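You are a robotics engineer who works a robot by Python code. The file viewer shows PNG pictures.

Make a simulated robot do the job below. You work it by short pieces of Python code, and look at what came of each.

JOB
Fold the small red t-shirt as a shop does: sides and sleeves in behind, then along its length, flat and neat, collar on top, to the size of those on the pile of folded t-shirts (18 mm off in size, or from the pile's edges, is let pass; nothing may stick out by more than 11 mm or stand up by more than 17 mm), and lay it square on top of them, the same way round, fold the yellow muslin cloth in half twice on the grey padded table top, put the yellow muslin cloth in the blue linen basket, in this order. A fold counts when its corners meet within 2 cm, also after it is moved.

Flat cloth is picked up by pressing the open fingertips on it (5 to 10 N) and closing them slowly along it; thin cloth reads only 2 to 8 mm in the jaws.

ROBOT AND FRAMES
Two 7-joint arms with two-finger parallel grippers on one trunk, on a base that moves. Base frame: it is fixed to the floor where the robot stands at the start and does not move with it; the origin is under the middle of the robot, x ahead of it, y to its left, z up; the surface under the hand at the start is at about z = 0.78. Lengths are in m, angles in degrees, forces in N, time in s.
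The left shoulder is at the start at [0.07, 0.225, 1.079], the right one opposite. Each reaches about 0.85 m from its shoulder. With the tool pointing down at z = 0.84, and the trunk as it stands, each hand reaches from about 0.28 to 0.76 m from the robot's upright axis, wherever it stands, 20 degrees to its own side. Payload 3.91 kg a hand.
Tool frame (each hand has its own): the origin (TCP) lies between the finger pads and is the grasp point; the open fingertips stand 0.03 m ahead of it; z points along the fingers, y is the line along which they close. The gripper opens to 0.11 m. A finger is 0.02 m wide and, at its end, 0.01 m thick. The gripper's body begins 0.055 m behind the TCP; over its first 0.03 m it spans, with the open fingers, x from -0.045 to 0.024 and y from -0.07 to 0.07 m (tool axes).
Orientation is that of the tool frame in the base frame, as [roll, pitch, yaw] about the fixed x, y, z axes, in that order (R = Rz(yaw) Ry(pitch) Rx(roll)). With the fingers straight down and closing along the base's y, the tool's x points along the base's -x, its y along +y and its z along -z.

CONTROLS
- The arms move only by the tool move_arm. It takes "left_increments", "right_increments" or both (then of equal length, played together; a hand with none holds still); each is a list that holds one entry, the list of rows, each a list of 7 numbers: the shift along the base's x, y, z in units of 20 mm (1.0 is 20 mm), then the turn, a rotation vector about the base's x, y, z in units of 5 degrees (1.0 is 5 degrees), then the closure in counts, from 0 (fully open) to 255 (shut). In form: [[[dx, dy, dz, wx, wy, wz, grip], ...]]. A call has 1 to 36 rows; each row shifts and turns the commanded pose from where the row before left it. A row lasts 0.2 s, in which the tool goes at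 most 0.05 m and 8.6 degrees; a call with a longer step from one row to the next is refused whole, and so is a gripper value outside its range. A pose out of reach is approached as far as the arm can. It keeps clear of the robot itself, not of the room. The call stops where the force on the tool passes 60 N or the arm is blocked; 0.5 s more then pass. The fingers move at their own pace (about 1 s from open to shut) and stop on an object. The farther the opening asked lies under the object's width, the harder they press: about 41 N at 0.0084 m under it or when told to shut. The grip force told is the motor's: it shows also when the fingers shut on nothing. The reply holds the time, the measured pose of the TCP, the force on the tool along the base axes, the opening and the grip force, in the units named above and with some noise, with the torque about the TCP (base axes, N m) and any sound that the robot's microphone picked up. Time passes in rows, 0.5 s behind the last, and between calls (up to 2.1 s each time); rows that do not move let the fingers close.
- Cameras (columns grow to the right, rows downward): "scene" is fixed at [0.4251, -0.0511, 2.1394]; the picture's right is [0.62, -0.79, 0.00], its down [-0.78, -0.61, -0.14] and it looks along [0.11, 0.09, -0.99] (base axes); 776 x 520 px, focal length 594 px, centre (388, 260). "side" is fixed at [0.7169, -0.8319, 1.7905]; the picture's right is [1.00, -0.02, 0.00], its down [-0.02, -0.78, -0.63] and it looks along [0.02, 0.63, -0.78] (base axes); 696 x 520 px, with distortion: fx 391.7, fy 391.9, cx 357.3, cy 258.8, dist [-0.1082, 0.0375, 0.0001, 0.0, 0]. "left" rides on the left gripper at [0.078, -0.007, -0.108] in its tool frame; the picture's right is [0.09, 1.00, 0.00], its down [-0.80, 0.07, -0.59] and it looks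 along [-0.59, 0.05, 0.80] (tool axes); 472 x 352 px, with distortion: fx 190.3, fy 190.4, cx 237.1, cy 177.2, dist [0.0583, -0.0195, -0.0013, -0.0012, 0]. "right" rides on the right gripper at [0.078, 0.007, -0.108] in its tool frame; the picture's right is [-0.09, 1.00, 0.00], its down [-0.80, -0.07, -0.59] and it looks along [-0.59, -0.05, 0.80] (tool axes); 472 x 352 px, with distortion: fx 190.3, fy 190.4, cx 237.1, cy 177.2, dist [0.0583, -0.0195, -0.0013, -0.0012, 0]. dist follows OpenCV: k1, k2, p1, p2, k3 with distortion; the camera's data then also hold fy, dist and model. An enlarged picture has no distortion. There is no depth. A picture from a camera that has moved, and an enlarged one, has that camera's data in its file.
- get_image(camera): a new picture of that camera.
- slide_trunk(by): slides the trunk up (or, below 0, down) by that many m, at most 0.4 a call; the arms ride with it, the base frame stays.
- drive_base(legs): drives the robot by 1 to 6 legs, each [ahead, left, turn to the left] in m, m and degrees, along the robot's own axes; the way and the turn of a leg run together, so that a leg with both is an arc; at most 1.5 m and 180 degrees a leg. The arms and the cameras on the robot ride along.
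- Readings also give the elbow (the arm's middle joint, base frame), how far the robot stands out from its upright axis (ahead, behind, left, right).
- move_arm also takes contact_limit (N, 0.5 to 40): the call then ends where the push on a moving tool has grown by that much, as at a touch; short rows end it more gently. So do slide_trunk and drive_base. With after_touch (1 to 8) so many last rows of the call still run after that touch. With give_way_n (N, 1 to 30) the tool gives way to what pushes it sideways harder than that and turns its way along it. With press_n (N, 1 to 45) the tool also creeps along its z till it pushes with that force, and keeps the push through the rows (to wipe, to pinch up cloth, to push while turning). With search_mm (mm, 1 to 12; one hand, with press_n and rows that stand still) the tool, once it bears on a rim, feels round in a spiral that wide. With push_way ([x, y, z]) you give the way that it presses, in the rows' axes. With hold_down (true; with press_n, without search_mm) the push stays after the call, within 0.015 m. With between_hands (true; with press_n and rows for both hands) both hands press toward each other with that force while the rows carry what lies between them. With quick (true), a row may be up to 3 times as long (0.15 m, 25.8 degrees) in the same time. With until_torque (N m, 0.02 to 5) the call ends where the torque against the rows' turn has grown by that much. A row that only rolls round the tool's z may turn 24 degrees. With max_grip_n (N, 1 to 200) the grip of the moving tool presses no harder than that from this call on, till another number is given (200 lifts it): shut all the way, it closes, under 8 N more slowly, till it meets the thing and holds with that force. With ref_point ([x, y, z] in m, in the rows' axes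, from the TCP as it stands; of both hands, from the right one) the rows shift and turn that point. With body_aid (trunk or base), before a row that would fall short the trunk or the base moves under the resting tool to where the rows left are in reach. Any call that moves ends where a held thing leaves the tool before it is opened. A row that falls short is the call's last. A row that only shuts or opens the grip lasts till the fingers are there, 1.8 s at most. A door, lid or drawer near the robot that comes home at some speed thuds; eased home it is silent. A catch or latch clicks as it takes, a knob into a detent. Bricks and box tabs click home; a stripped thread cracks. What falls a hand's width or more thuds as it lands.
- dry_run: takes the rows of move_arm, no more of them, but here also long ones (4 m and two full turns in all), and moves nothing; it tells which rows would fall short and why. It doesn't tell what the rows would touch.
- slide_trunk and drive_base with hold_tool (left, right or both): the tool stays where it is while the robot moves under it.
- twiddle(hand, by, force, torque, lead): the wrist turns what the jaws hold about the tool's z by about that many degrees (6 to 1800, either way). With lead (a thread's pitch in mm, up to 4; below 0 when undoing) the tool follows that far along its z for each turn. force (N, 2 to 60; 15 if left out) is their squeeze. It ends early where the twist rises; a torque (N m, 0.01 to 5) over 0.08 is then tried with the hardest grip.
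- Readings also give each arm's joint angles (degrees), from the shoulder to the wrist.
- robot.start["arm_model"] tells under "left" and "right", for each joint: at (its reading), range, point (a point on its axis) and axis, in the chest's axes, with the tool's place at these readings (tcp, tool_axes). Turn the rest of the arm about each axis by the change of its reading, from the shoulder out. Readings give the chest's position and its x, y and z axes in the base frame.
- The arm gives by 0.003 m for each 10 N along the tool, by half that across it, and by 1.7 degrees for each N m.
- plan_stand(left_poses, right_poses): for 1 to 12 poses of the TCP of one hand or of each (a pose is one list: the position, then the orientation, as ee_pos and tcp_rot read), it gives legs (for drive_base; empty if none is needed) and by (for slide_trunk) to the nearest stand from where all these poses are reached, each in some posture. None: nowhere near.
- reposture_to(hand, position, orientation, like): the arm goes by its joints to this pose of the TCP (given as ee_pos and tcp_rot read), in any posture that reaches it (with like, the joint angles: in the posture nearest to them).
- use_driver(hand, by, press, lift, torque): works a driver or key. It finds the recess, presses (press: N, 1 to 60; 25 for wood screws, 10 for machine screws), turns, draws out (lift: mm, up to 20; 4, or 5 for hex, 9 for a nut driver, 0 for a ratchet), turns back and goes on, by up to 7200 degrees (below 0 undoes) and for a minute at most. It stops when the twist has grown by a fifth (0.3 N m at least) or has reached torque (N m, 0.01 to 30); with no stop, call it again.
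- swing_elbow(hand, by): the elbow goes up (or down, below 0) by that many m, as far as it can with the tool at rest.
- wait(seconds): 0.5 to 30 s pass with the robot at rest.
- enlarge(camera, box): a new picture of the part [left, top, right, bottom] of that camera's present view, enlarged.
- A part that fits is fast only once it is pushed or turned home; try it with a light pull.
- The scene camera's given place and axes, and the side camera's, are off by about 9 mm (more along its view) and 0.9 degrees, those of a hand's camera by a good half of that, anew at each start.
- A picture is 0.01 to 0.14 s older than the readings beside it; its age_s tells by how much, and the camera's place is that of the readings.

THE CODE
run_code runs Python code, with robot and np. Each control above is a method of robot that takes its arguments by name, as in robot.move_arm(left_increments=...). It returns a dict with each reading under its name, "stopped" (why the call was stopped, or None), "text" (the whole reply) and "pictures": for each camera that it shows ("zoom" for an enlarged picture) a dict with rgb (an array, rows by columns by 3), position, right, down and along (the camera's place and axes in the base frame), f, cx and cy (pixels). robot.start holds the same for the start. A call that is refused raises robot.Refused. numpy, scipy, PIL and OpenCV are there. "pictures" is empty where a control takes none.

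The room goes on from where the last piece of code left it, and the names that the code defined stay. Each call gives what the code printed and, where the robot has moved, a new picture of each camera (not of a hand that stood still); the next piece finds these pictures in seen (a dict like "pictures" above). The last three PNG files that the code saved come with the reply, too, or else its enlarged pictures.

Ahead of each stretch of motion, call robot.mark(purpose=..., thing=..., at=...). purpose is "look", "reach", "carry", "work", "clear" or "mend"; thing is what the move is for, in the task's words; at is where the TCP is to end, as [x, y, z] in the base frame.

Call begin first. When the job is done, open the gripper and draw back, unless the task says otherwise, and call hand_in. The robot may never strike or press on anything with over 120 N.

Request:
begin()

```text
The code runs in /workdir/runs/start0.
time: 0.0
left_ee_pos: [0.4776, 0.185, 1.118]
left_tcp_rot: [180.0, 0.0, 180.0]
left_ft_force: [0.0, 0.0, 0.0]
left_ft_torque: [0.0, 0.0, 0.0]
left_gripper_width: 0.11
left_grip_force: 0.2
left_joint angles: [158.8, 16.5, -141.1, 87.1, -80.4, 63.9, 134.6]
left_elbow: [0.19, 0.298, 1.345]
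right_ee_pos: [0.4062, -0.1773, 1.1311]
right_tcp_rot: [180.0, -0.1, 179.9]
right_ft_force: [0.0, 0.0, 0.0]
right_ft_torque: [0.0, 0.0, 0.0]
right_gripper_width: 0.11
right_grip_force: 0.0
right_joint angles: [167.7, 23.6, -135.0, 101.0, -83.9, 64.5, 141.2]
right_elbow: [0.143, -0.332, 1.35]
trunk travel left (down, up): [-0.574, 0.366]
robot x, y, heading: [-0.0017, -0.0008, -0.0]
stands out: [0.53, 0.26, 0.38, 0.41]
chest position: [0.0036, -0.0001, 1.0785]
chest axes: [[1.0, 0.0, -0.0034], [0.0, 1.0, 0.0001], [0.0034, -0.0001, 1.0]]
at 0 s; pictures: scene, right, left, side
```

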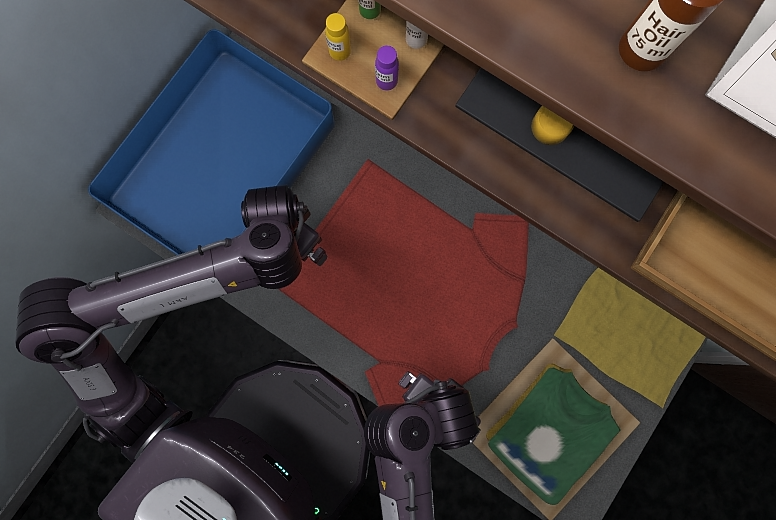

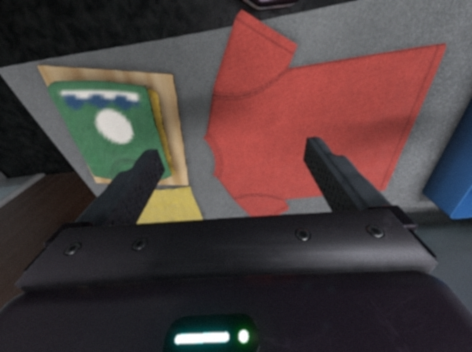

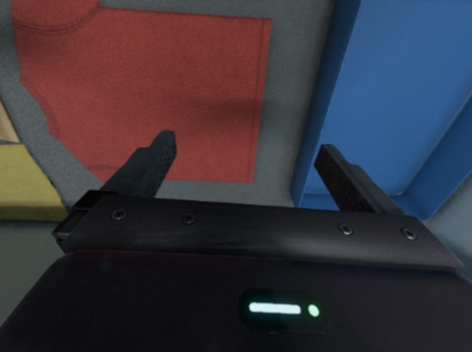

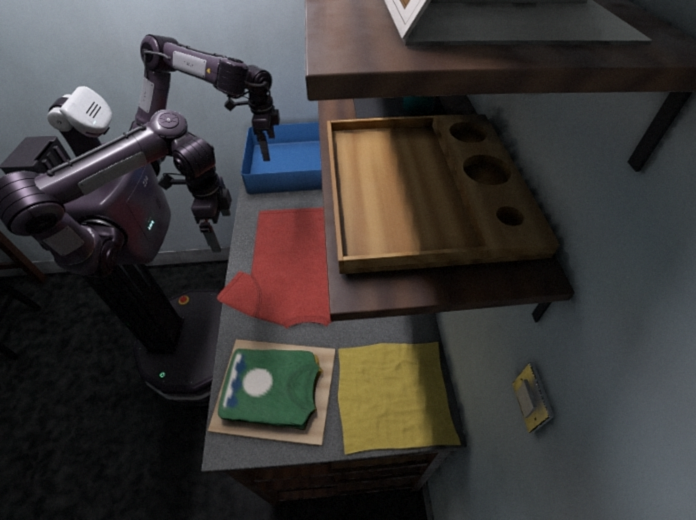

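```python
import numpy as np, cv2
from PIL import Image
print(robot.start.keys())
for k,v in robot.start['pictures'].items():
    print(k,{a:(b if a!='rgb' else b.shape) for a,b in v.items()})
print(robot.start['arm_model'])
z=robot.enlarge(camera='scene',box=[460,250,720,520])
z=robot.enlarge(camera='scene',box=[260,140,560,420])
z=robot.enlarge(camera='side',box=[190,290,480,480])
```

```text
dict_keys(['stopped', 'text', 'time', 'left_ee_pos', 'left_tcp_rot', 'left_ft_force', 'left_ft_torque', 'left_gripper_width', 'left_grip_force', 'left_joint angles', 'left_elbow', 'right_ee_pos', 'right_tcp_rot', 'right_ft_force', 'right_ft_torque', 'right_gripper_width', 'right_grip_force', 'right_joint angles', 'right_elbow', 'trunk travel left (down, up)', 'robot x, y, heading', 'stands out', 'chest position', 'chest axes', 'pictures', 'arm_model'])
scene {'position': array([ 0.4251, -0.0511,  2.1394]), 'right': array([ 0.6175, -0.7865,  0.    ]), 'down': array([-0.7784, -0.6111, -0.1436]), 'along': array([ 0.113 ,  0.0887, -0.9896]), 'f': 593.6, 'cx': 388.0, 'cy': 260.0, 'age_s': 0.128, 'rgb': (520, 776, 3)}
right {'position': array([ 0.3294, -0.1708,  1.2398]), 'right': array([ 9.020e-02,  9.959e-01, -4.000e-04]), 'down': array([ 0.8021, -0.0724,  0.5928]), 'along': array([ 0.5904, -0.0538, -0.8054]), 'f': 190.3, 'cx': 237.1, 'cy': 177.2, 'fy': 190.4, 'dist': array([ 0.0583, -0.0195, -0.0013, -0.0012,  0.    ]), 'model': 'radial', 'age_s': 0.025, 'rgb': (352, 472, 3)}
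left {'position': array([0.3999, 0.1768, 1.228 ]), 'right': array([-8.770e-02,  9.962e-01,  9.000e-04]), 'down': array([0.8007, 0.0699, 0.5951]), 'along': array([ 0.5927,  0.0528, -0.8037]), 'f': 190.3, 'cx': 237.1, 'cy': 177.2, 'fy': 190.4, 'dist': array([ 0.0583, -0.0195, -0.0013, -0.0012,  0.    ]), 'model': 'radial', 'age_s': 0.036, 'rgb': (352, 472, 3)}
side {'position': array([ 0.7169, -0.8319,  1.7905]), 'right': array([ 0.9997, -0.0241,  0.    ]), 'down': array([-0.0187, -0.7769, -0.6293]), 'along': array([ 0.0152,  0.6291, -0.7772]), 'f': 391.7, 'cx': 357.3, 'cy': 258.8, 'fy': 391.9, 'dist': array([-1.082e-01,  3.750e-02,  1.000e-04,  0.000e+00,  0.000e+00]), 'model': 'radial', 'age_s': 0.119, 'rgb': (520, 696, 3)}
{'left': {'at': [158.84, 16.46, -141.15, 87.14, -80.44, 63.86, 134.65], 'range': [[-66.0, 170.0], [-23.0, 147.0], [-147.0, 147.0], [2.0, 144.0], [-84.0, 84.0], [-115.0, 115.0], [-172.0, 172.0]], 'point': [[0.0664, 0.1551, 0.0004], [0.0664, 0.2251, 0.0004], [0.0972, 0.2506, 0.081], [0.1851, 0.2981, 0.2668], [0.4211, 0.1371, 0.2655], [0.4687, 0.1851, 0.2328], [0.4691, 0.1851, 0.1778]], 'axis': [[0.0, -1.0, 0.0001], [-0.9338, 0.0, 0.3578], [-0.3431, -0.2835, -0.8955], [0.5068, 0.7468, -0.4306], [-0.3033, -0.3131, -0.9], [-0.7116, 0.7026, -0.0046], [-0.0069, -0.0004, 1.0]], 'slides': [False, False, False, False, False, False, False], 'tcp': [0.47, 0.1851, 0.0428], 'tool_axes': [[-1.0, -0.0003, -0.0069], [-0.0003, 1.0, 0.0004], [0.0069, 0.0004, -1.0]]}, 'right': {'at': [167.74, 23.63, -134.95, 100.99, -83.85, 64.5, 141.17], 'range': [[-66.0, 170.0], [-23.0, 147.0], [-147.0, 147.0], [2.0, 144.0], [-84.0, 84.0], [-115.0, 115.0], [-172.0, 172.0]], 'point': [[0.0663, -0.1549, 0.0004], [0.0663, -0.2249, 0.0004], [0.0836, -0.261, 0.0811], [0.1388, -0.3322, 0.2718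], [0.3449, -0.1344, 0.2775], [0.3977, -0.1769, 0.2454], [0.398, -0.177, 0.1904]], 'axis': [[0.0, -1.0, 0.0001], [0.9779, 0.0, -0.2091], [0.1915, -0.4007, 0.896], [-0.6328, 0.6473, 0.4248], [0.3311, -0.2697, 0.9042], [0.6282, 0.7781, 0.0021], [0.0043, -0.0008, -1.0]], 'slides': [False, False, False, False, False, False, False], 'tcp': [0.3985, -0.1771, 0.0554], 'tool_axes': [[-1.0, 0.0015, -0.0043], [0.0015, 1.0, -0.0008], [0.0043, -0.0008, -1.0]]}}
at 0 s; pictures: 002_zoom.png, 003_zoom.png, 004_zoom.png
```

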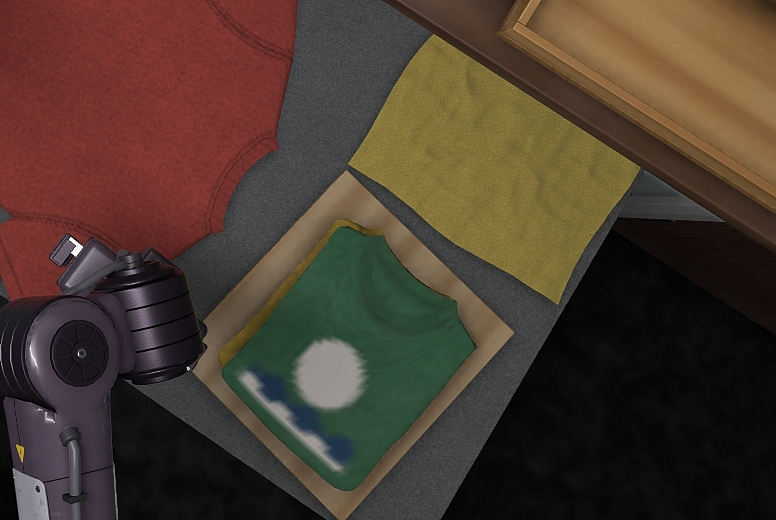

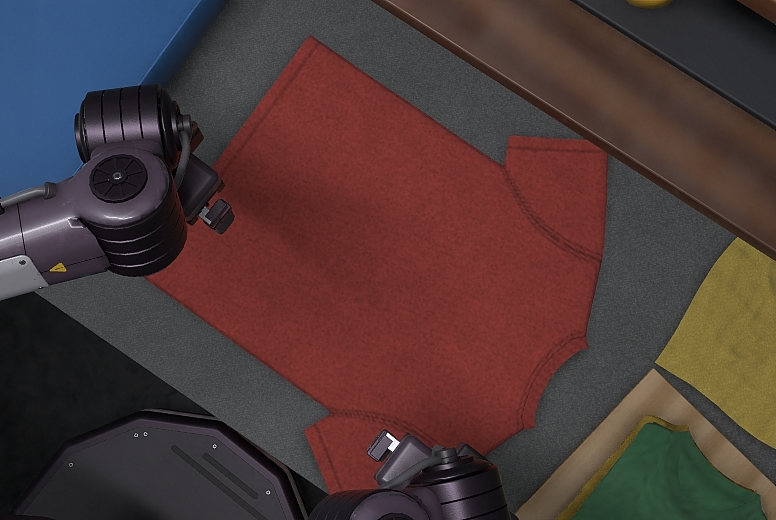

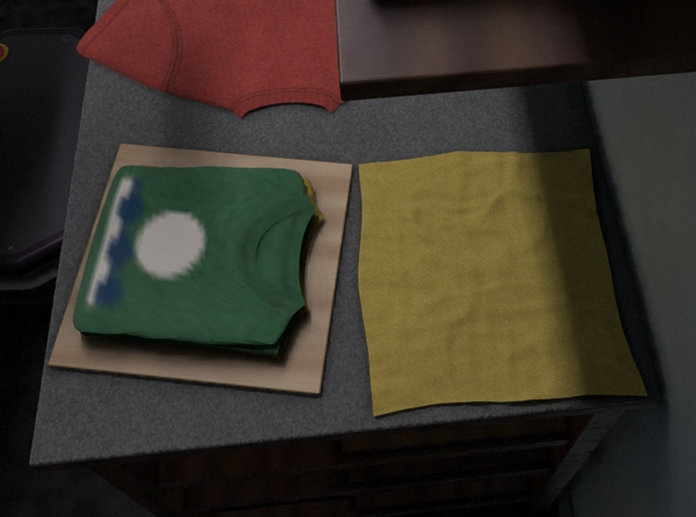

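```python
def proj(c,P):
    P=np.atleast_2d(np.array(P,float)); d=P-np.array(c['position'])
    x=d@np.array(c['right']); y=d@np.array(c['down']); z=d@np.array(c['along'])
    z=np.where(z<1e-3,np.nan,z)
    x=x/z;y=y/z
    fy=c.get('fy',c['f'])
    if c.get('dist') is not None:
        k1,k2,p1,p2,k3=c['dist']; r2=x*x+y*y
        r2=np.where(r2>3.2,np.nan,r2)
        s=1+k1*r2+k2*r2**2+k3*r2**3
        x,y=x*s+2*p1*x*y+p2*(r2+2*x*x), y*s+p1*(r2+2*y*y)+2*p2*x*y
    return np.stack([c['cx']+c['f']*x,c['cy']+fy*y],1)
def ray(c,uv):
    uv=np.atleast_2d(np.array(uv,float)); fy=c.get('fy',c['f'])
    if c.get('dist') is not None:
        K=np.array([[c['f'],0,c['cx']],[0,fy,c['cy']],[0,0,1]])
        n=cv2.undistortPointsIter(uv.reshape(-1,1,2),K,np.array(c['dist'],float),None,None,(3,50,1e-9)).reshape(-1,2)
    else: n=np.stack([(uv[:,0]-c['cx'])/c['f'],(uv[:,1]-c['cy'])/fy],1)
    d=n[:,:1]*np.array(c['right'])+n[:,1:]*np.array(c['down'])+np.array(c['along'])
    return d/np.linalg.norm(d,axis=1,keepdims=True)
def bp(c,uv,z=0.78):
    d=ray(c,uv); p=np.array(c['position']); t=(z-p[2])/d[:,2]
    return p+d*t[:,None]
def tri(obs):
    A=np.zeros((3,3));b=np.zeros(3)
    for c,uv in obs:
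        d=ray(c,uv)[0];M=np.eye(3)-np.outer(d,d);A+=M;b+=M@np.array(c['position'])
    P=np.linalg.solve(A,b)
    return P,[np.round(proj(c,P)[0]-np.array(uv),1) for c,uv in obs]
def ortho(c,x0,x1,y0,y1,z=0.78,res=0.001,grid=0.05,gain=1.0):
    # image: up = +x, left = +y
    xs=np.arange(x1,x0,-res); ys=np.arange(y1,y0,-res)
    X,Y=np.meshgrid(xs,ys,indexing='ij')
    uv=proj(c,np.stack([X.ravel(),Y.ravel(),np.full(X.size,z)],1))
    uv=np.nan_to_num(uv,nan=-10).astype(np.float32)
    im=cv2.remap(np.ascontiguousarray(c['rgb']),uv[:,0].reshape(X.shape),uv[:,1].reshape(X.shape),cv2.INTER_CUBIC)
    im=np.clip(im.astype(float)*gain,0,255).astype(np.uint8)
    if grid:
        ov=im.copy()
        for gx in np.arange(np.ceil(x0/grid)*grid,x1,grid):
            r=int(round((x1-gx)/res)); cv2.line(ov,(0,r),(im.shape[1],r),(255,255,255),1)
        for gy in np.arange(np.ceil(y0/grid)*grid,y1,grid):
            q=int(round((y1-gy)/res)); cv2.line(ov,(q,0),(q,im.shape[0]),(255,255,255),1)
        im=cv2.addWeighted(ov,0.22,im,0.78,0)
        for gx in np.arange(np.ceil(x0/grid)*grid,x1,grid):
            r=int(round((x1-gx)/res)); cv2.putText(im,'%.2f'%gx,(2,r-2),0,0.4,(0,255,255),1)
        for gy in np.arange(np.ceil(y0/grid)*grid,y1,grid):
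            q=int(round((y1-gy)/res)); cv2.putText(im,'%.2f'%gy,(q+2,12),0,0.4,(0,255,255),1)
    return im
def save(im,n): Image.fromarray(im).save(n)
P0=robot.start['pictures']
save(ortho(P0['scene'],0.2,0.95,-0.65,0.7,res=0.001,gain=1.4),'o1.png')
save(ortho(P0['side'],0.2,0.95,-0.65,0.7,res=0.001,gain=1.4),'o2.png')
save(np.vstack([ortho(P0['right'],0.2,0.8,-0.65,0.7,res=0.001),ortho(P0['left'],0.2,0.8,-0.65,0.7,res=0.001,gain=1.3)]),'o3.png')
```

```text
at 0 s; pictures: o1.png, o2.png, o3.png
```

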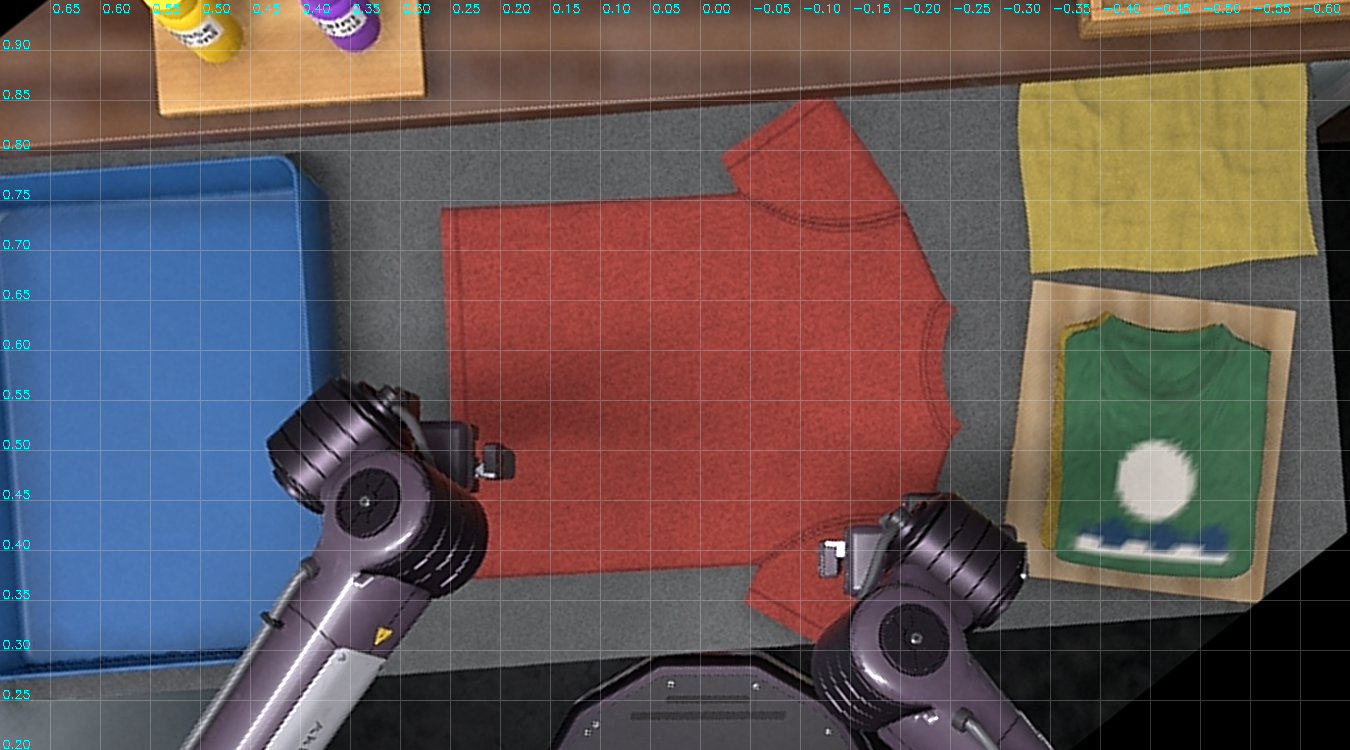

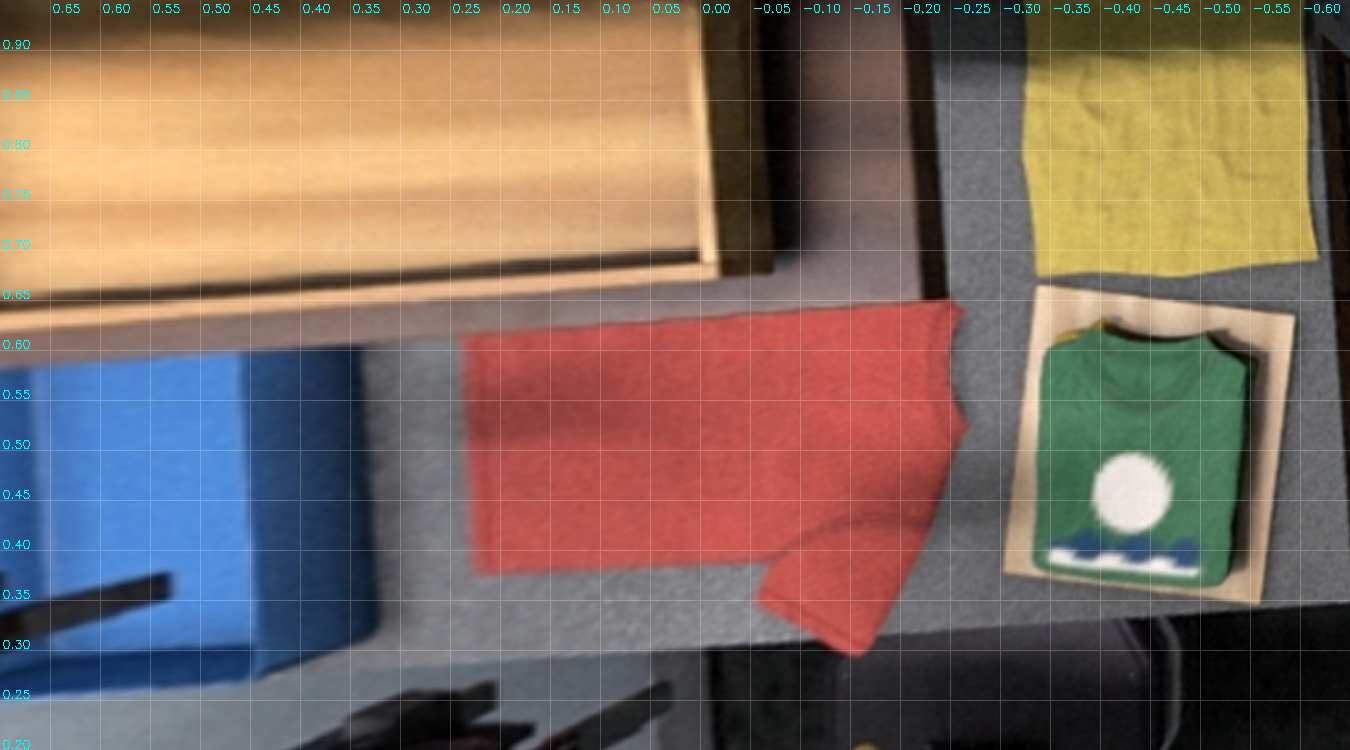

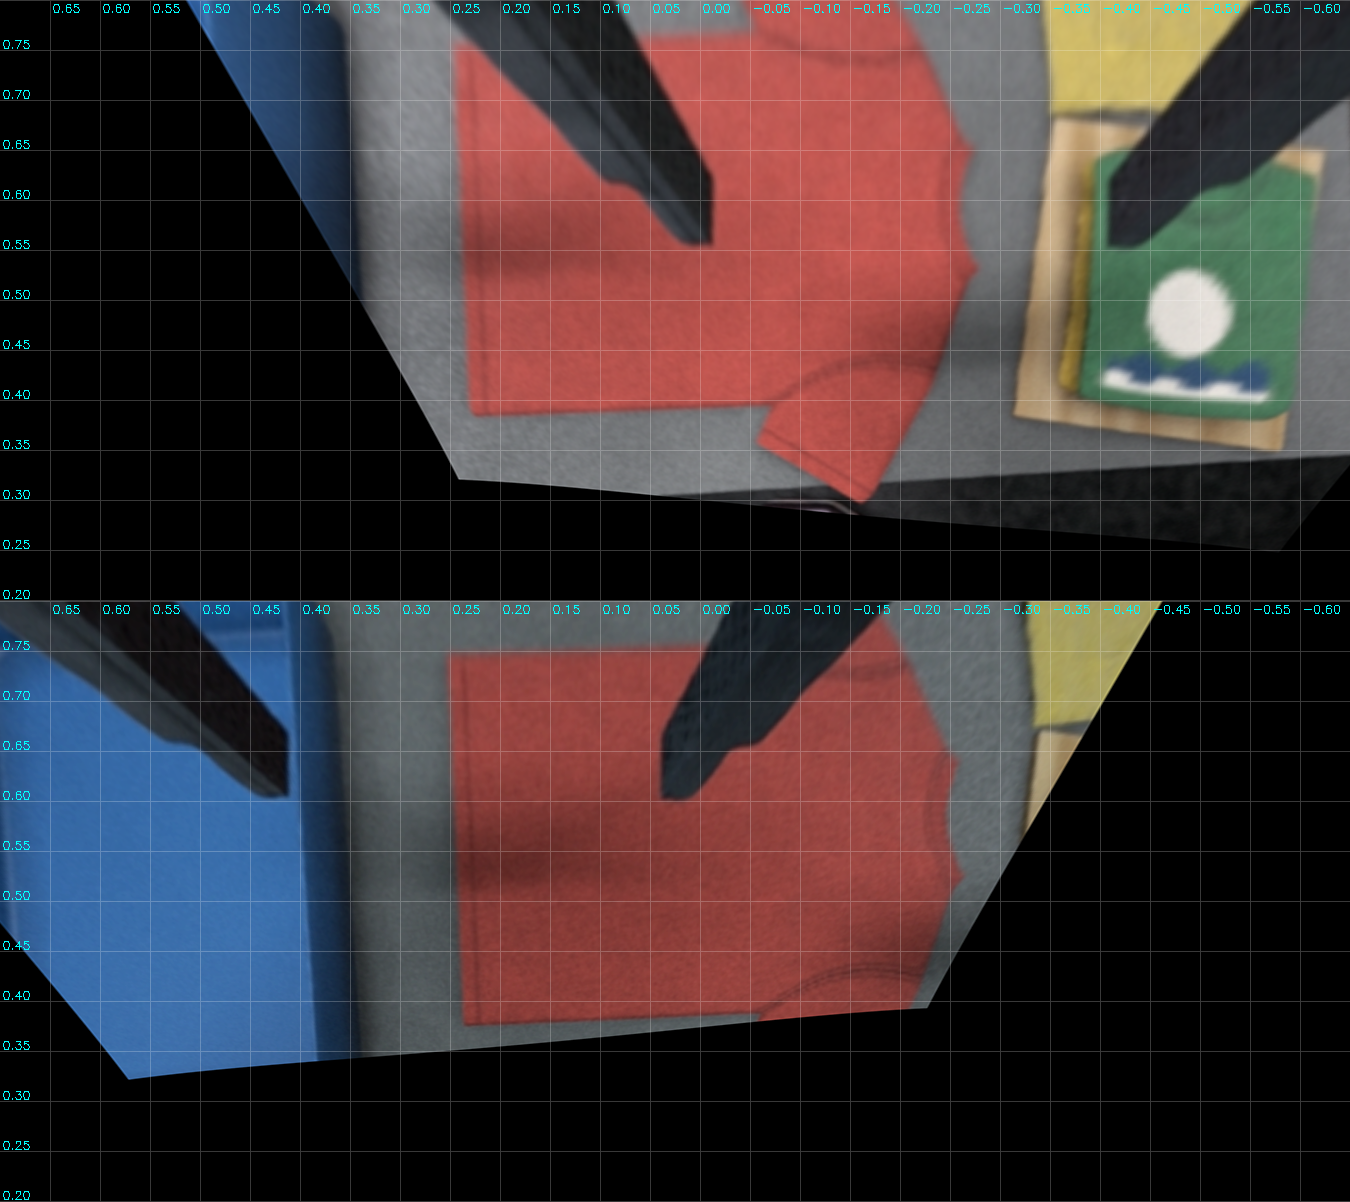

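```python
Z={}
Z['s_pile']=robot.enlarge(camera='scene',box=[440,330,680,520])['pictures']['zoom']
Z['d_pile']=robot.enlarge(camera='side',box=[200,330,350,450])['pictures']['zoom']
Z['d_col']=robot.enlarge(camera='side',box=[210,260,340,345])['pictures']['zoom']
for k,v in Z.items(): print(k,{a:(b if a!='rgb' else b.shape) for a,b in v.items()})
```

```text
s_pile {'position': array([ 0.4251, -0.0511,  2.1394]), 'right': array([ 0.6175, -0.7865,  0.    ]), 'down': array([-0.7784, -0.6111, -0.1436]), 'along': array([ 0.113 ,  0.0887, -0.9896]), 'f': 1624.5, 'cx': -82.7, 'cy': -191.6, 'age_s': 0.128, 'rgb': (520, 776, 3)}
d_pile {'position': array([ 0.7169, -0.8319,  1.7905]), 'right': array([ 0.9997, -0.0241,  0.    ]), 'down': array([-0.0187, -0.7769, -0.6293]), 'along': array([ 0.0152,  0.6291, -0.7772]), 'f': 1588.5, 'cx': 694.9, 'cy': -289.8, 'age_s': 0.119, 'rgb': (517, 696, 3)}
d_col {'position': array([ 0.7169, -0.8319,  1.7905]), 'right': array([ 0.9997, -0.0241,  0.    ]), 'down': array([-0.0187, -0.7769, -0.6293]), 'along': array([ 0.0152,  0.6291, -0.7772]), 'f': 2050.2, 'cx': 786.5, 'cy': 25.4, 'age_s': 0.119, 'rgb': (517, 696, 3)}
at 0 s; pictures: 005_zoom.png, 006_zoom.png, 007_zoom.png
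```

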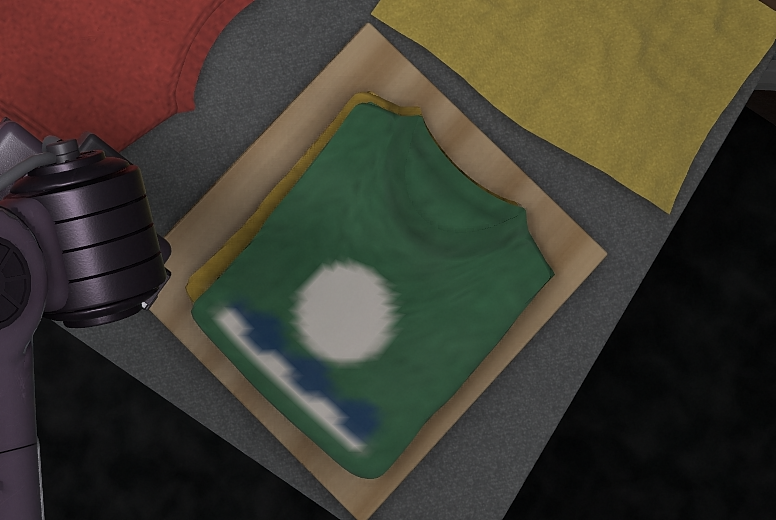

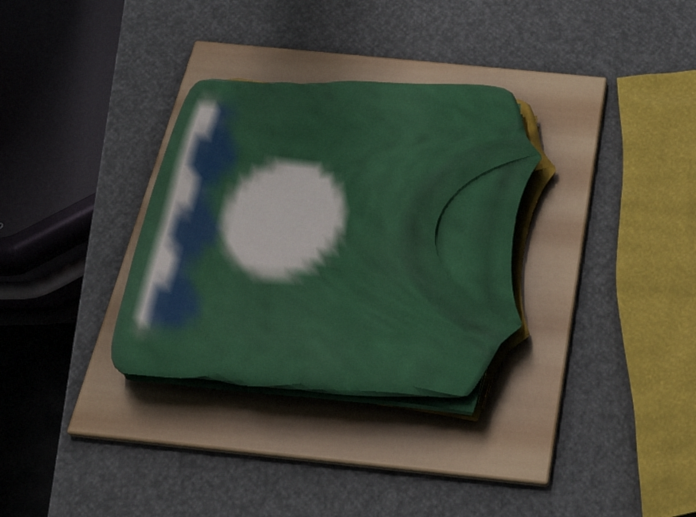

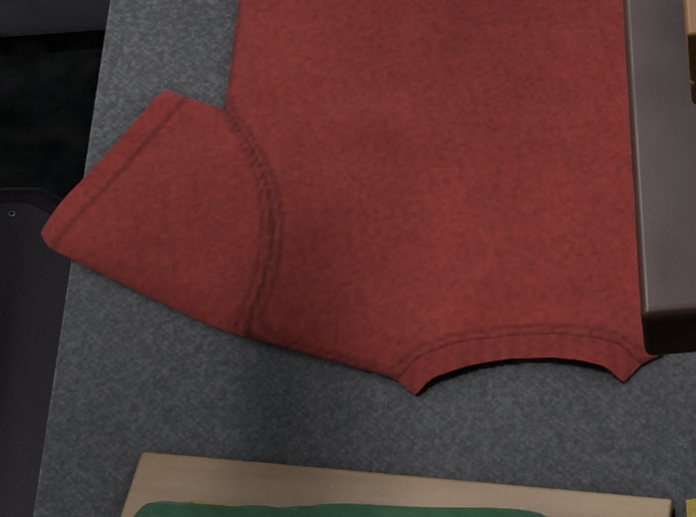

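```python
np.set_printoptions(precision=4,suppress=True,linewidth=150)
s,d=Z['s_pile'],Z['d_pile']
for n,a,b in [('board FL',(369,23),(606,78)),('board FR',(607,254),(551,482)),('board NR',(361,522),(69,432)),('ycloth NL',(371,14),(617,78)),
 ('gcol L',(422,116),(540,155)),('gcol R',(526,209),(521,327)),('gsh R',(554,273),(471,395)),('gsh L',(357,103),(513,92)),('circle',(346,312),(283,219)),('bar L',(221,309),(205,100)),('bar R',(361,449),(141,327)),('ycol L',(421,108),(556,173))]:
    print(n,*tri([(s,a),(d,b)]))
print('redcol near',*tri([(s,(194,110)),(Z['d_col'],(416,394))]))
# shelf front edge: plane intersections
def plane(c,a,b):
    r=ray(c,[a,b]); n=np.cross(r[0],r[1]); n/=np.linalg.norm(n); return n,n@c['position']
n1,d1=plane(P0['scene'],(190,2),(774,375)); n2,d2=plane(P0['side'],(320,120),(331,315))
for y in (-0.5,0,0.4):
    print('shelf',y,np.linalg.solve(np.array([n1,n2,[0,1,0]]),[d1,d2,y]))
Z['s_shirt']=robot.enlarge(camera='scene',box=[260,140,560,420])['pictures']['zoom']
Z['s_bask']=robot.enlarge(camera='scene',box=[70,15,350,275])['pictures']['zoom']
Z['d_mid']=robot.enlarge(camera='side',box=[200,100,360,330])['pictures']['zoom']
```

```text
board FL [ 0.6691 -0.3363  0.7767] [array([-0.7,  2. ]), array([ 2.5, -0.9])]
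board FR [ 0.6383 -0.5956  0.7823] [array([-0. , -0.1]), array([ 0.1, -0. ])]
board NR [ 0.3479 -0.5605  0.7792] [array([ 0.1, -1.1]), array([-1.2,  0.5])]
ycloth NL [ 0.6767 -0.3343  0.7723] [array([-0.8,  2.2]), array([ 2.8, -1. ])]
gcol L [ 0.6289 -0.4061  0.8114] [array([-0.7,  2.3]), array([ 3. , -1.1])]
gcol R [ 0.6211 -0.5144  0.8098] [array([-0.6,  2.1]), array([ 2.9, -1.1])]
gsh R [ 0.5938 -0.5562  0.82  ] [array([-0.3,  0.9]), array([ 1.4, -0.5])]
gsh L [ 0.6072 -0.3598  0.806 ] [array([-0.1,  0.3]), array([ 0.6, -0.1])]
circle [ 0.4686 -0.4463  0.815 ] [array([-0.3,  1.1]), array([ 1.6, -0.5])]
bar L [ 0.4087 -0.3667  0.82  ] [array([-0.5,  2.5]), array([ 3.2, -1. ])]
bar R [ 0.3935 -0.5134  0.8214] [array([ 0. , -0.5]), array([-0.4,  0.2])]
ycol L [ 0.6375 -0.4082  0.7869] [array([-0.7,  2.1]), array([ 2.8, -1. ])]
redcol near [ 0.5238 -0.2653  0.7693] [array([-0.2,  0.6]), array([ 1.2, -0.3])]
shelf -0.5 [ 0.686  -0.5     1.4244]
shelf 0 [0.6514 0.     1.4111]
shelf 0.4 [0.6238 0.4    1.4005]
at 0 s; pictures: 008_zoom.png, 009_zoom.png, 010_zoom.png
```

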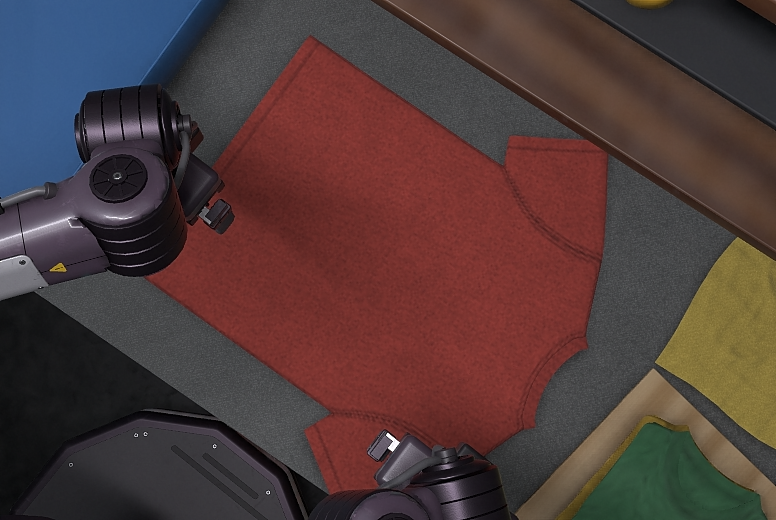

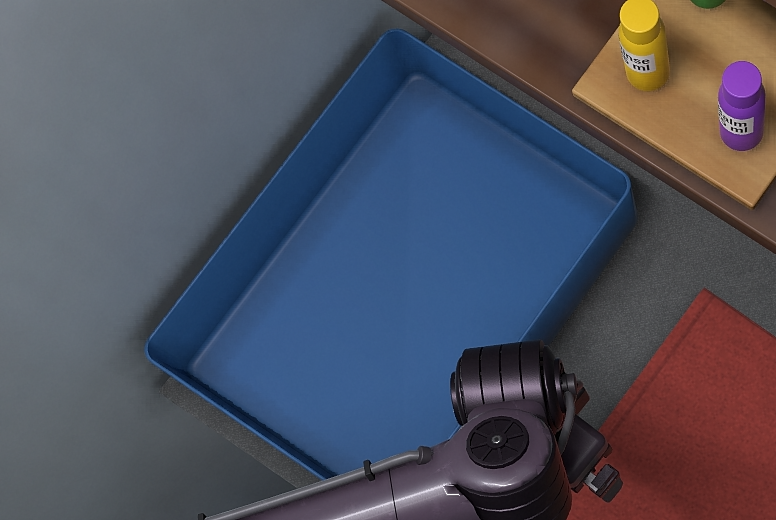

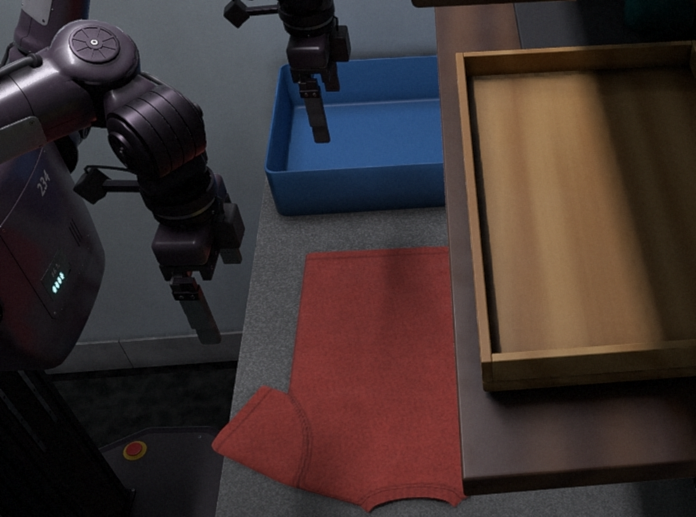

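```python
from scipy.spatial.transform import Rotation as Rot
from scipy.optimize import least_squares
a=ortho(Z['s_pile'],0.32,0.70,-0.62,-0.28,z=0.812,res=0.0005,grid=0.02,gain=1.6)
b=ortho(Z['d_pile'],0.32,0.70,-0.62,-0.28,z=0.812,res=0.0005,grid=0.02,gain=1.8)
save(np.hstack([a,b]),'o1.png')
c=robot.enlarge(camera='side',box=[120,330,480,520])['pictures']['zoom']
save(np.clip((c['rgb']/255.)**0.5*300,0,255).astype(np.uint8),'o2.png')
c=robot.enlarge(camera='scene',box=[180,330,440,520])['pictures']['zoom']
save(np.clip((c['rgb']/255.)**0.6*300,0,255).astype(np.uint8),'o3.png')
s=Z['s_shirt']
for n,uv in dict(hemF=(312,36),pitF=(503,166),cufLoF=(510,136),cufHiF=(608,141),shF=(601,263),colF=(587,349),colN=(534,428),colM=(549,376),pitN=(331,412),cufLoN=(305,431),sideN=(147,277),hemMid=(217,164)).items():
    print(n,bp(s,uv,0.78)[0])
AM=robot.start['arm_model']
def fk(h,q):
    m=AM[h]; R=np.eye(3); t=np.zeros(3); pts=[]
    for i in range(7):
        ax=np.array(m['axis'][i]);ax=ax/np.linalg.norm(ax); p=np.array(m['point'][i])
        pts.append(R@p+t)
        Ri=Rot.from_rotvec(ax*np.radians(q[i]-m['at'][i])).as_matrix()
        t=t+R@(p-Ri@p); R=R@Ri
    return R@np.array(m['tcp'])+t, R@np.array(m['tool_axes']).T, pts
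for h in ('left','right'):
    p,R,pts=fk(h,AM[h]['at']); print(p,R)
    q=list(AM[h]['at']); q[3]=2
    p,R,pts=fk(h,q); print('straight',np.linalg.norm(pts[5]-pts[1]),np.linalg.norm(p-pts[5]))
```

```text
hemF [0.7424 0.255  0.78  ]
pitF [ 0.758  -0.0386  0.78  ]
cufLoF [ 0.7942 -0.0224  0.78  ]
cufHiF [ 0.8653 -0.1234  0.78  ]
shF [ 0.7352 -0.2078  0.78  ]
colF [ 0.6391 -0.257   0.78  ]
colN [ 0.5226 -0.2629  0.78  ]
colM [ 0.584  -0.2399  0.78  ]
pitN [ 0.3855 -0.0573  0.78  ]
cufLoN [ 0.3482 -0.0466  0.78  ]
sideN [0.3742 0.2237 0.78  ]
hemMid [0.5382 0.2454 0.78  ]
[0.47   0.1851 0.0428] [[-1.     -0.0003  0.0069]
 [-0.0003  1.      0.0004]
 [-0.0069  0.0004 -1.    ]]
straight 0.6025985677881617 0.1900044473163721
[ 0.3985 -0.1771  0.0554] [[-1.      0.0015  0.0043]
 [ 0.0015  1.     -0.0008]
 [-0.0043 -0.0008 -1.    ]]
straight 0.5983914487187532 0.1900017894652574
at 0 s; pictures: o1.png, o2.png, o3.png
```

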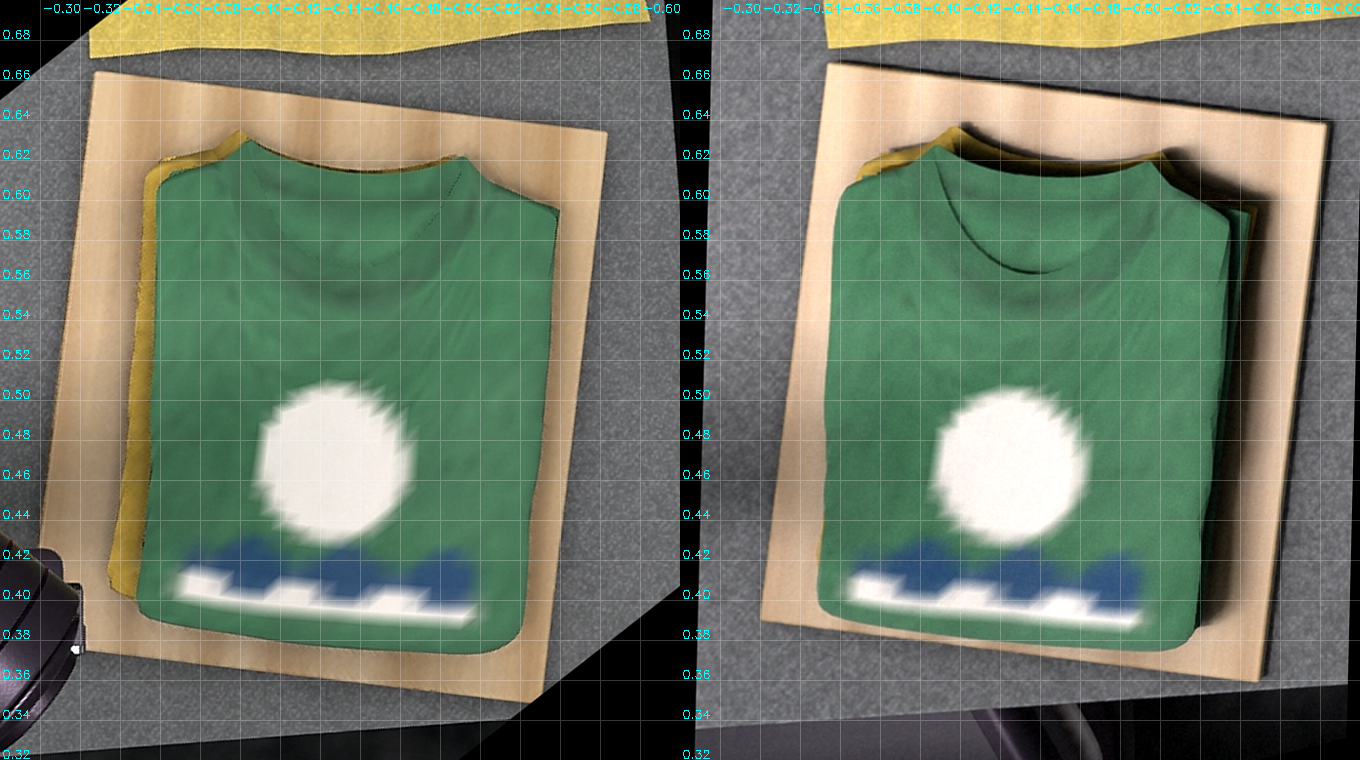

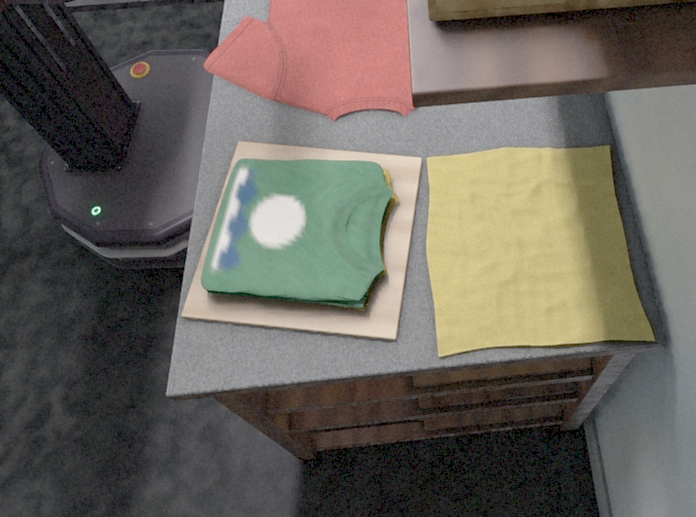

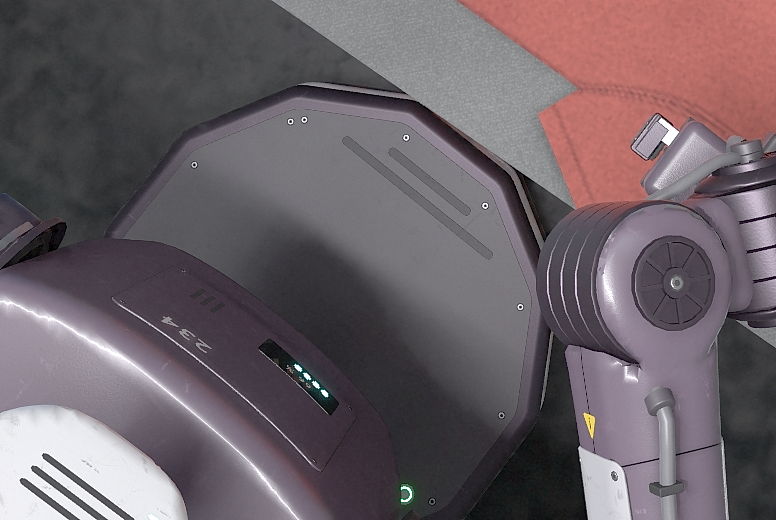

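```python
c=robot.enlarge(camera='side',box=[120,330,480,520])['pictures']['zoom']
print('cab foot front',bp(c,(303,460),0.0),'back',bp(c,(583,428),0.0),'top near corner',bp(c,(167,390),0.778),'top far',bp(c,(660,340),0.778), 'carcass top',bp(c,(213,396),0.72))
for q4 in (2,10,20,30):
    q=list(AM['left']['at']); q[3]=q4
    p,R,pts=fk('left',q); print(q4,np.linalg.norm(pts[5]-pts[1]))
def Rrpy(r): return Rot.from_euler('xyz',r,degrees=True)
RD=Rrpy([180,0,180])
last=robot.start
def cur(h,r=None):
    r=r or last
    return np.array(r[h+'_ee_pos']),Rrpy(r[h+'_tcp_rot'])
def row(p0,R0,p1,R1,g):
    return list((np.array(p1)-p0)/0.02)+list(np.degrees((R1*R0.inv()).as_rotvec())/5)+[g]
for x in (0.62,0.66,0.68,0.70,0.72):
    p,R=cur('left')
    r=robot.dry_run(left_increments=[[row(p,R,[x,0.24,0.81],RD,0)]])
    print(x,r['text'])
print(r.keys())
```

```text
cab foot front [[ 0.3855 -0.6457  0.    ]] back [[ 0.986  -0.6018  0.    ]] top near corner [[ 0.349 -0.648  0.778]] top far [[ 0.9834 -0.605   0.778 ]] carcass top [[ 0.3908 -0.646   0.72  ]]
2 0.6025985677881617
10 0.6031981853721347
20 0.5998784506768711
30 0.5920636639327862
0.62 every row is in reach
0.66 every row is in reach
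0.68 every row is in reach
0.7 left hand would fall short: row 1 (row 1: joint 3 at its end (1 is at the shoulder); short by 0.036 m and 0.0 degrees; another posture of the arm reaches the last pose; with body_aid the robot looks for a place from which the rows are in reach)
0.72 left hand would fall short: row 1 (row 1: joint 3 at its end (1 is at the shoulder); short by 0.072 m and 0.0 degrees; another posture of the arm reaches the last pose; with body_aid the robot looks for a place from which the rows are in reach)
dict_keys(['stopped', 'text', 'left hand would fall short', 'pictures'])
at 0 s; pictures: scene, side, 013_zoom.png
```

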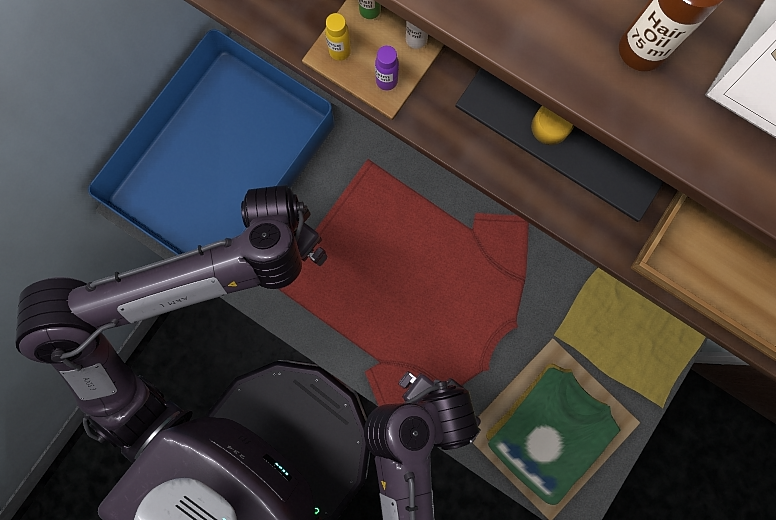

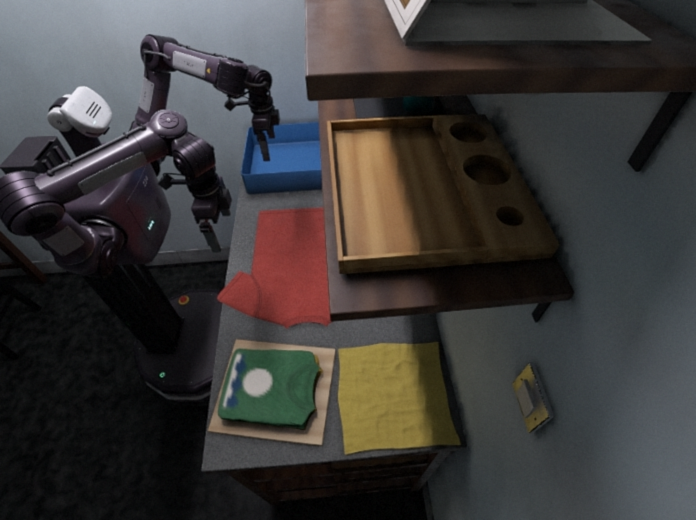

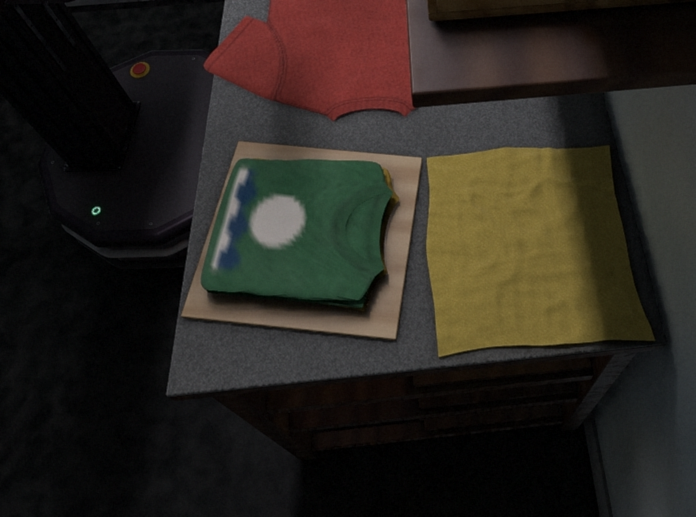

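```python
def ik(h,p,R,q0,base=(0,0,0),zc=1.0785,w=0.002):
    Rb=Rot.from_euler('z',base[2],degrees=True)
    pl=Rb.inv().apply(np.array(p)-np.array([base[0],base[1],zc]))-np.array([0.0036,0,0]); Rl=Rb.inv()*R
    rg=np.array(AM[h]['range']); lo=rg[:,0]+3; hi=rg[:,1]-3
    q0=np.clip(q0,lo+.01,hi-.01)
    def f(q):
        a,b,_=fk(h,q)
        return np.r_[(a-pl)*100,(Rot.from_matrix(b)*Rl.inv()).as_rotvec()*30,w*(q-q0)]
    s=least_squares(f,q0,bounds=(lo,hi))
    return s.x,np.linalg.norm(s.fun[:3])/100,np.degrees(np.linalg.norm(s.fun[3:6])/30)
def Rt(yaw=0,lean=0,ldir=0):
    # tool down, turned by yaw about z; then fingers leaned by 'lean' deg toward the heading ldir
    a=np.radians(ldir); ax=np.array([np.sin(a),-np.cos(a),0.])
    return Rot.from_rotvec(ax*np.radians(lean))*Rot.from_euler('z',yaw,degrees=True)*RD
print(Rt(0,30,0).apply([0,0,1]))
qL=np.array(AM['left']['at']);qR=np.array(AM['right']['at'])
for yaw in (-90,0,90):
    for x in (0.36,0.5,0.62,0.68):
        p,R=cur('left')
        r=robot.dry_run(left_increments=[[row(p,R,[x,0.18,0.81],Rt(yaw),0)]])
        q,e1,e2=ik('left',[x,0.18,0.81],Rt(yaw),qL)
        print('L',yaw,x,q.round(0),round(e1,3),r['text'][:110])
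for lean in (0,15,25,35):
    for x in (0.70,0.74,0.78):
        p,R=cur('right')
        r=robot.dry_run(right_increments=[[row(p,R,[x-0.03*np.sin(np.radians(lean)),-0.17,0.81],Rt(0,lean),0)]])
        print('R',lean,x,r['text'][:130])
```

```text
[ 0.5    0.    -0.866]
L -90 0.36 [ 136.   35. -144.  131.  -50.   13.   84.] 0.0 every row is in reach
L -90 0.5 [ 126.   24. -144.  101.  -48.   26.   71.] 0.0 every row is in reach
L -90 0.62 [ 113.   11. -144.   65.  -52.   40.   57.] 0.0 every row is in reach
L -90 0.68 [  96.   -3. -144.   23.  -69.   51.   33.] 0.003 every row is in reach
L 0 0.36 [ 120.   46. -125.  130.  -68.    8.  169.] 0.0 every row is in reach
L 0 0.5 [ 124.   26. -140.  100.  -52.   24.  159.] 0.0 every row is in reach
L 0 0.62 [ 112.   12. -142.   64.  -54.   39.  145.] 0.0 every row is in reach
L 0 0.68 [  95.   -3. -144.   22.  -69.   52.  123.] 0.003 every row is in reach
L 90 0.36 [ -16.    2.   -9.  138.    0. -112.   99.] 0.043 left hand would fall short: row 1 (row 1: joint 5, 7 at its end (1 is at the shoulder); short by 0.241 m and 6
L 90 0.5 [  82.    1. -144.    5.  -81.   64.  169.] 0.152 left hand would fall short: row 1 (row 1: joint 5, 7 at its end (1 is at the shoulder); short by 0.211 m and 6
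L 90 0.62 [ 80.   3.  -6.   5. -81. -84. 169.] 0.032 left hand would fall short: row 1 (row 1: joint 5, 7 at its end (1 is at the shoulder); short by 0.208 m and 5
L 90 0.68 [ 81.   3. -10.   5. -69. -79. 158.] 0.0 left hand would fall short: row 1 (row 1: joint 5, 7 at its end (1 is at the shoulder); short by 0.206 m and 5
R 0 0.7 right hand would fall short: row 1 (row 1: joint 3 at its end (1 is at the shoulder); short by 0.034 m and 0.0 degrees; another po
R 0 0.74 right hand would fall short: row 1 (row 1: joint 3 at its end (1 is at the shoulder); short by 0.093 m and 0.0 degrees; no clear p
R 0 0.78 right hand would fall short: row 1 (row 1: joint 3 at its end (1 is at the shoulder); short by 0.149 m and 0.0 degrees; no clear p
R 15 0.7 every row is in reach
R 15 0.74 every row is in reach
R 15 0.78 right hand would fall short: row 1 (row 1: joint 3 at its end (1 is at the shoulder); short by 0.038 m and 1.0 degrees; another po
R 25 0.7 every row is in reach
R 25 0.74 every row is in reach
R 25 0.78 every row is in reach
R 35 0.7 every row is in reach
R 35 0.74 every row is in reach
R 35 0.78 every row is in reach
at 0 s; pictures: scene, side
```

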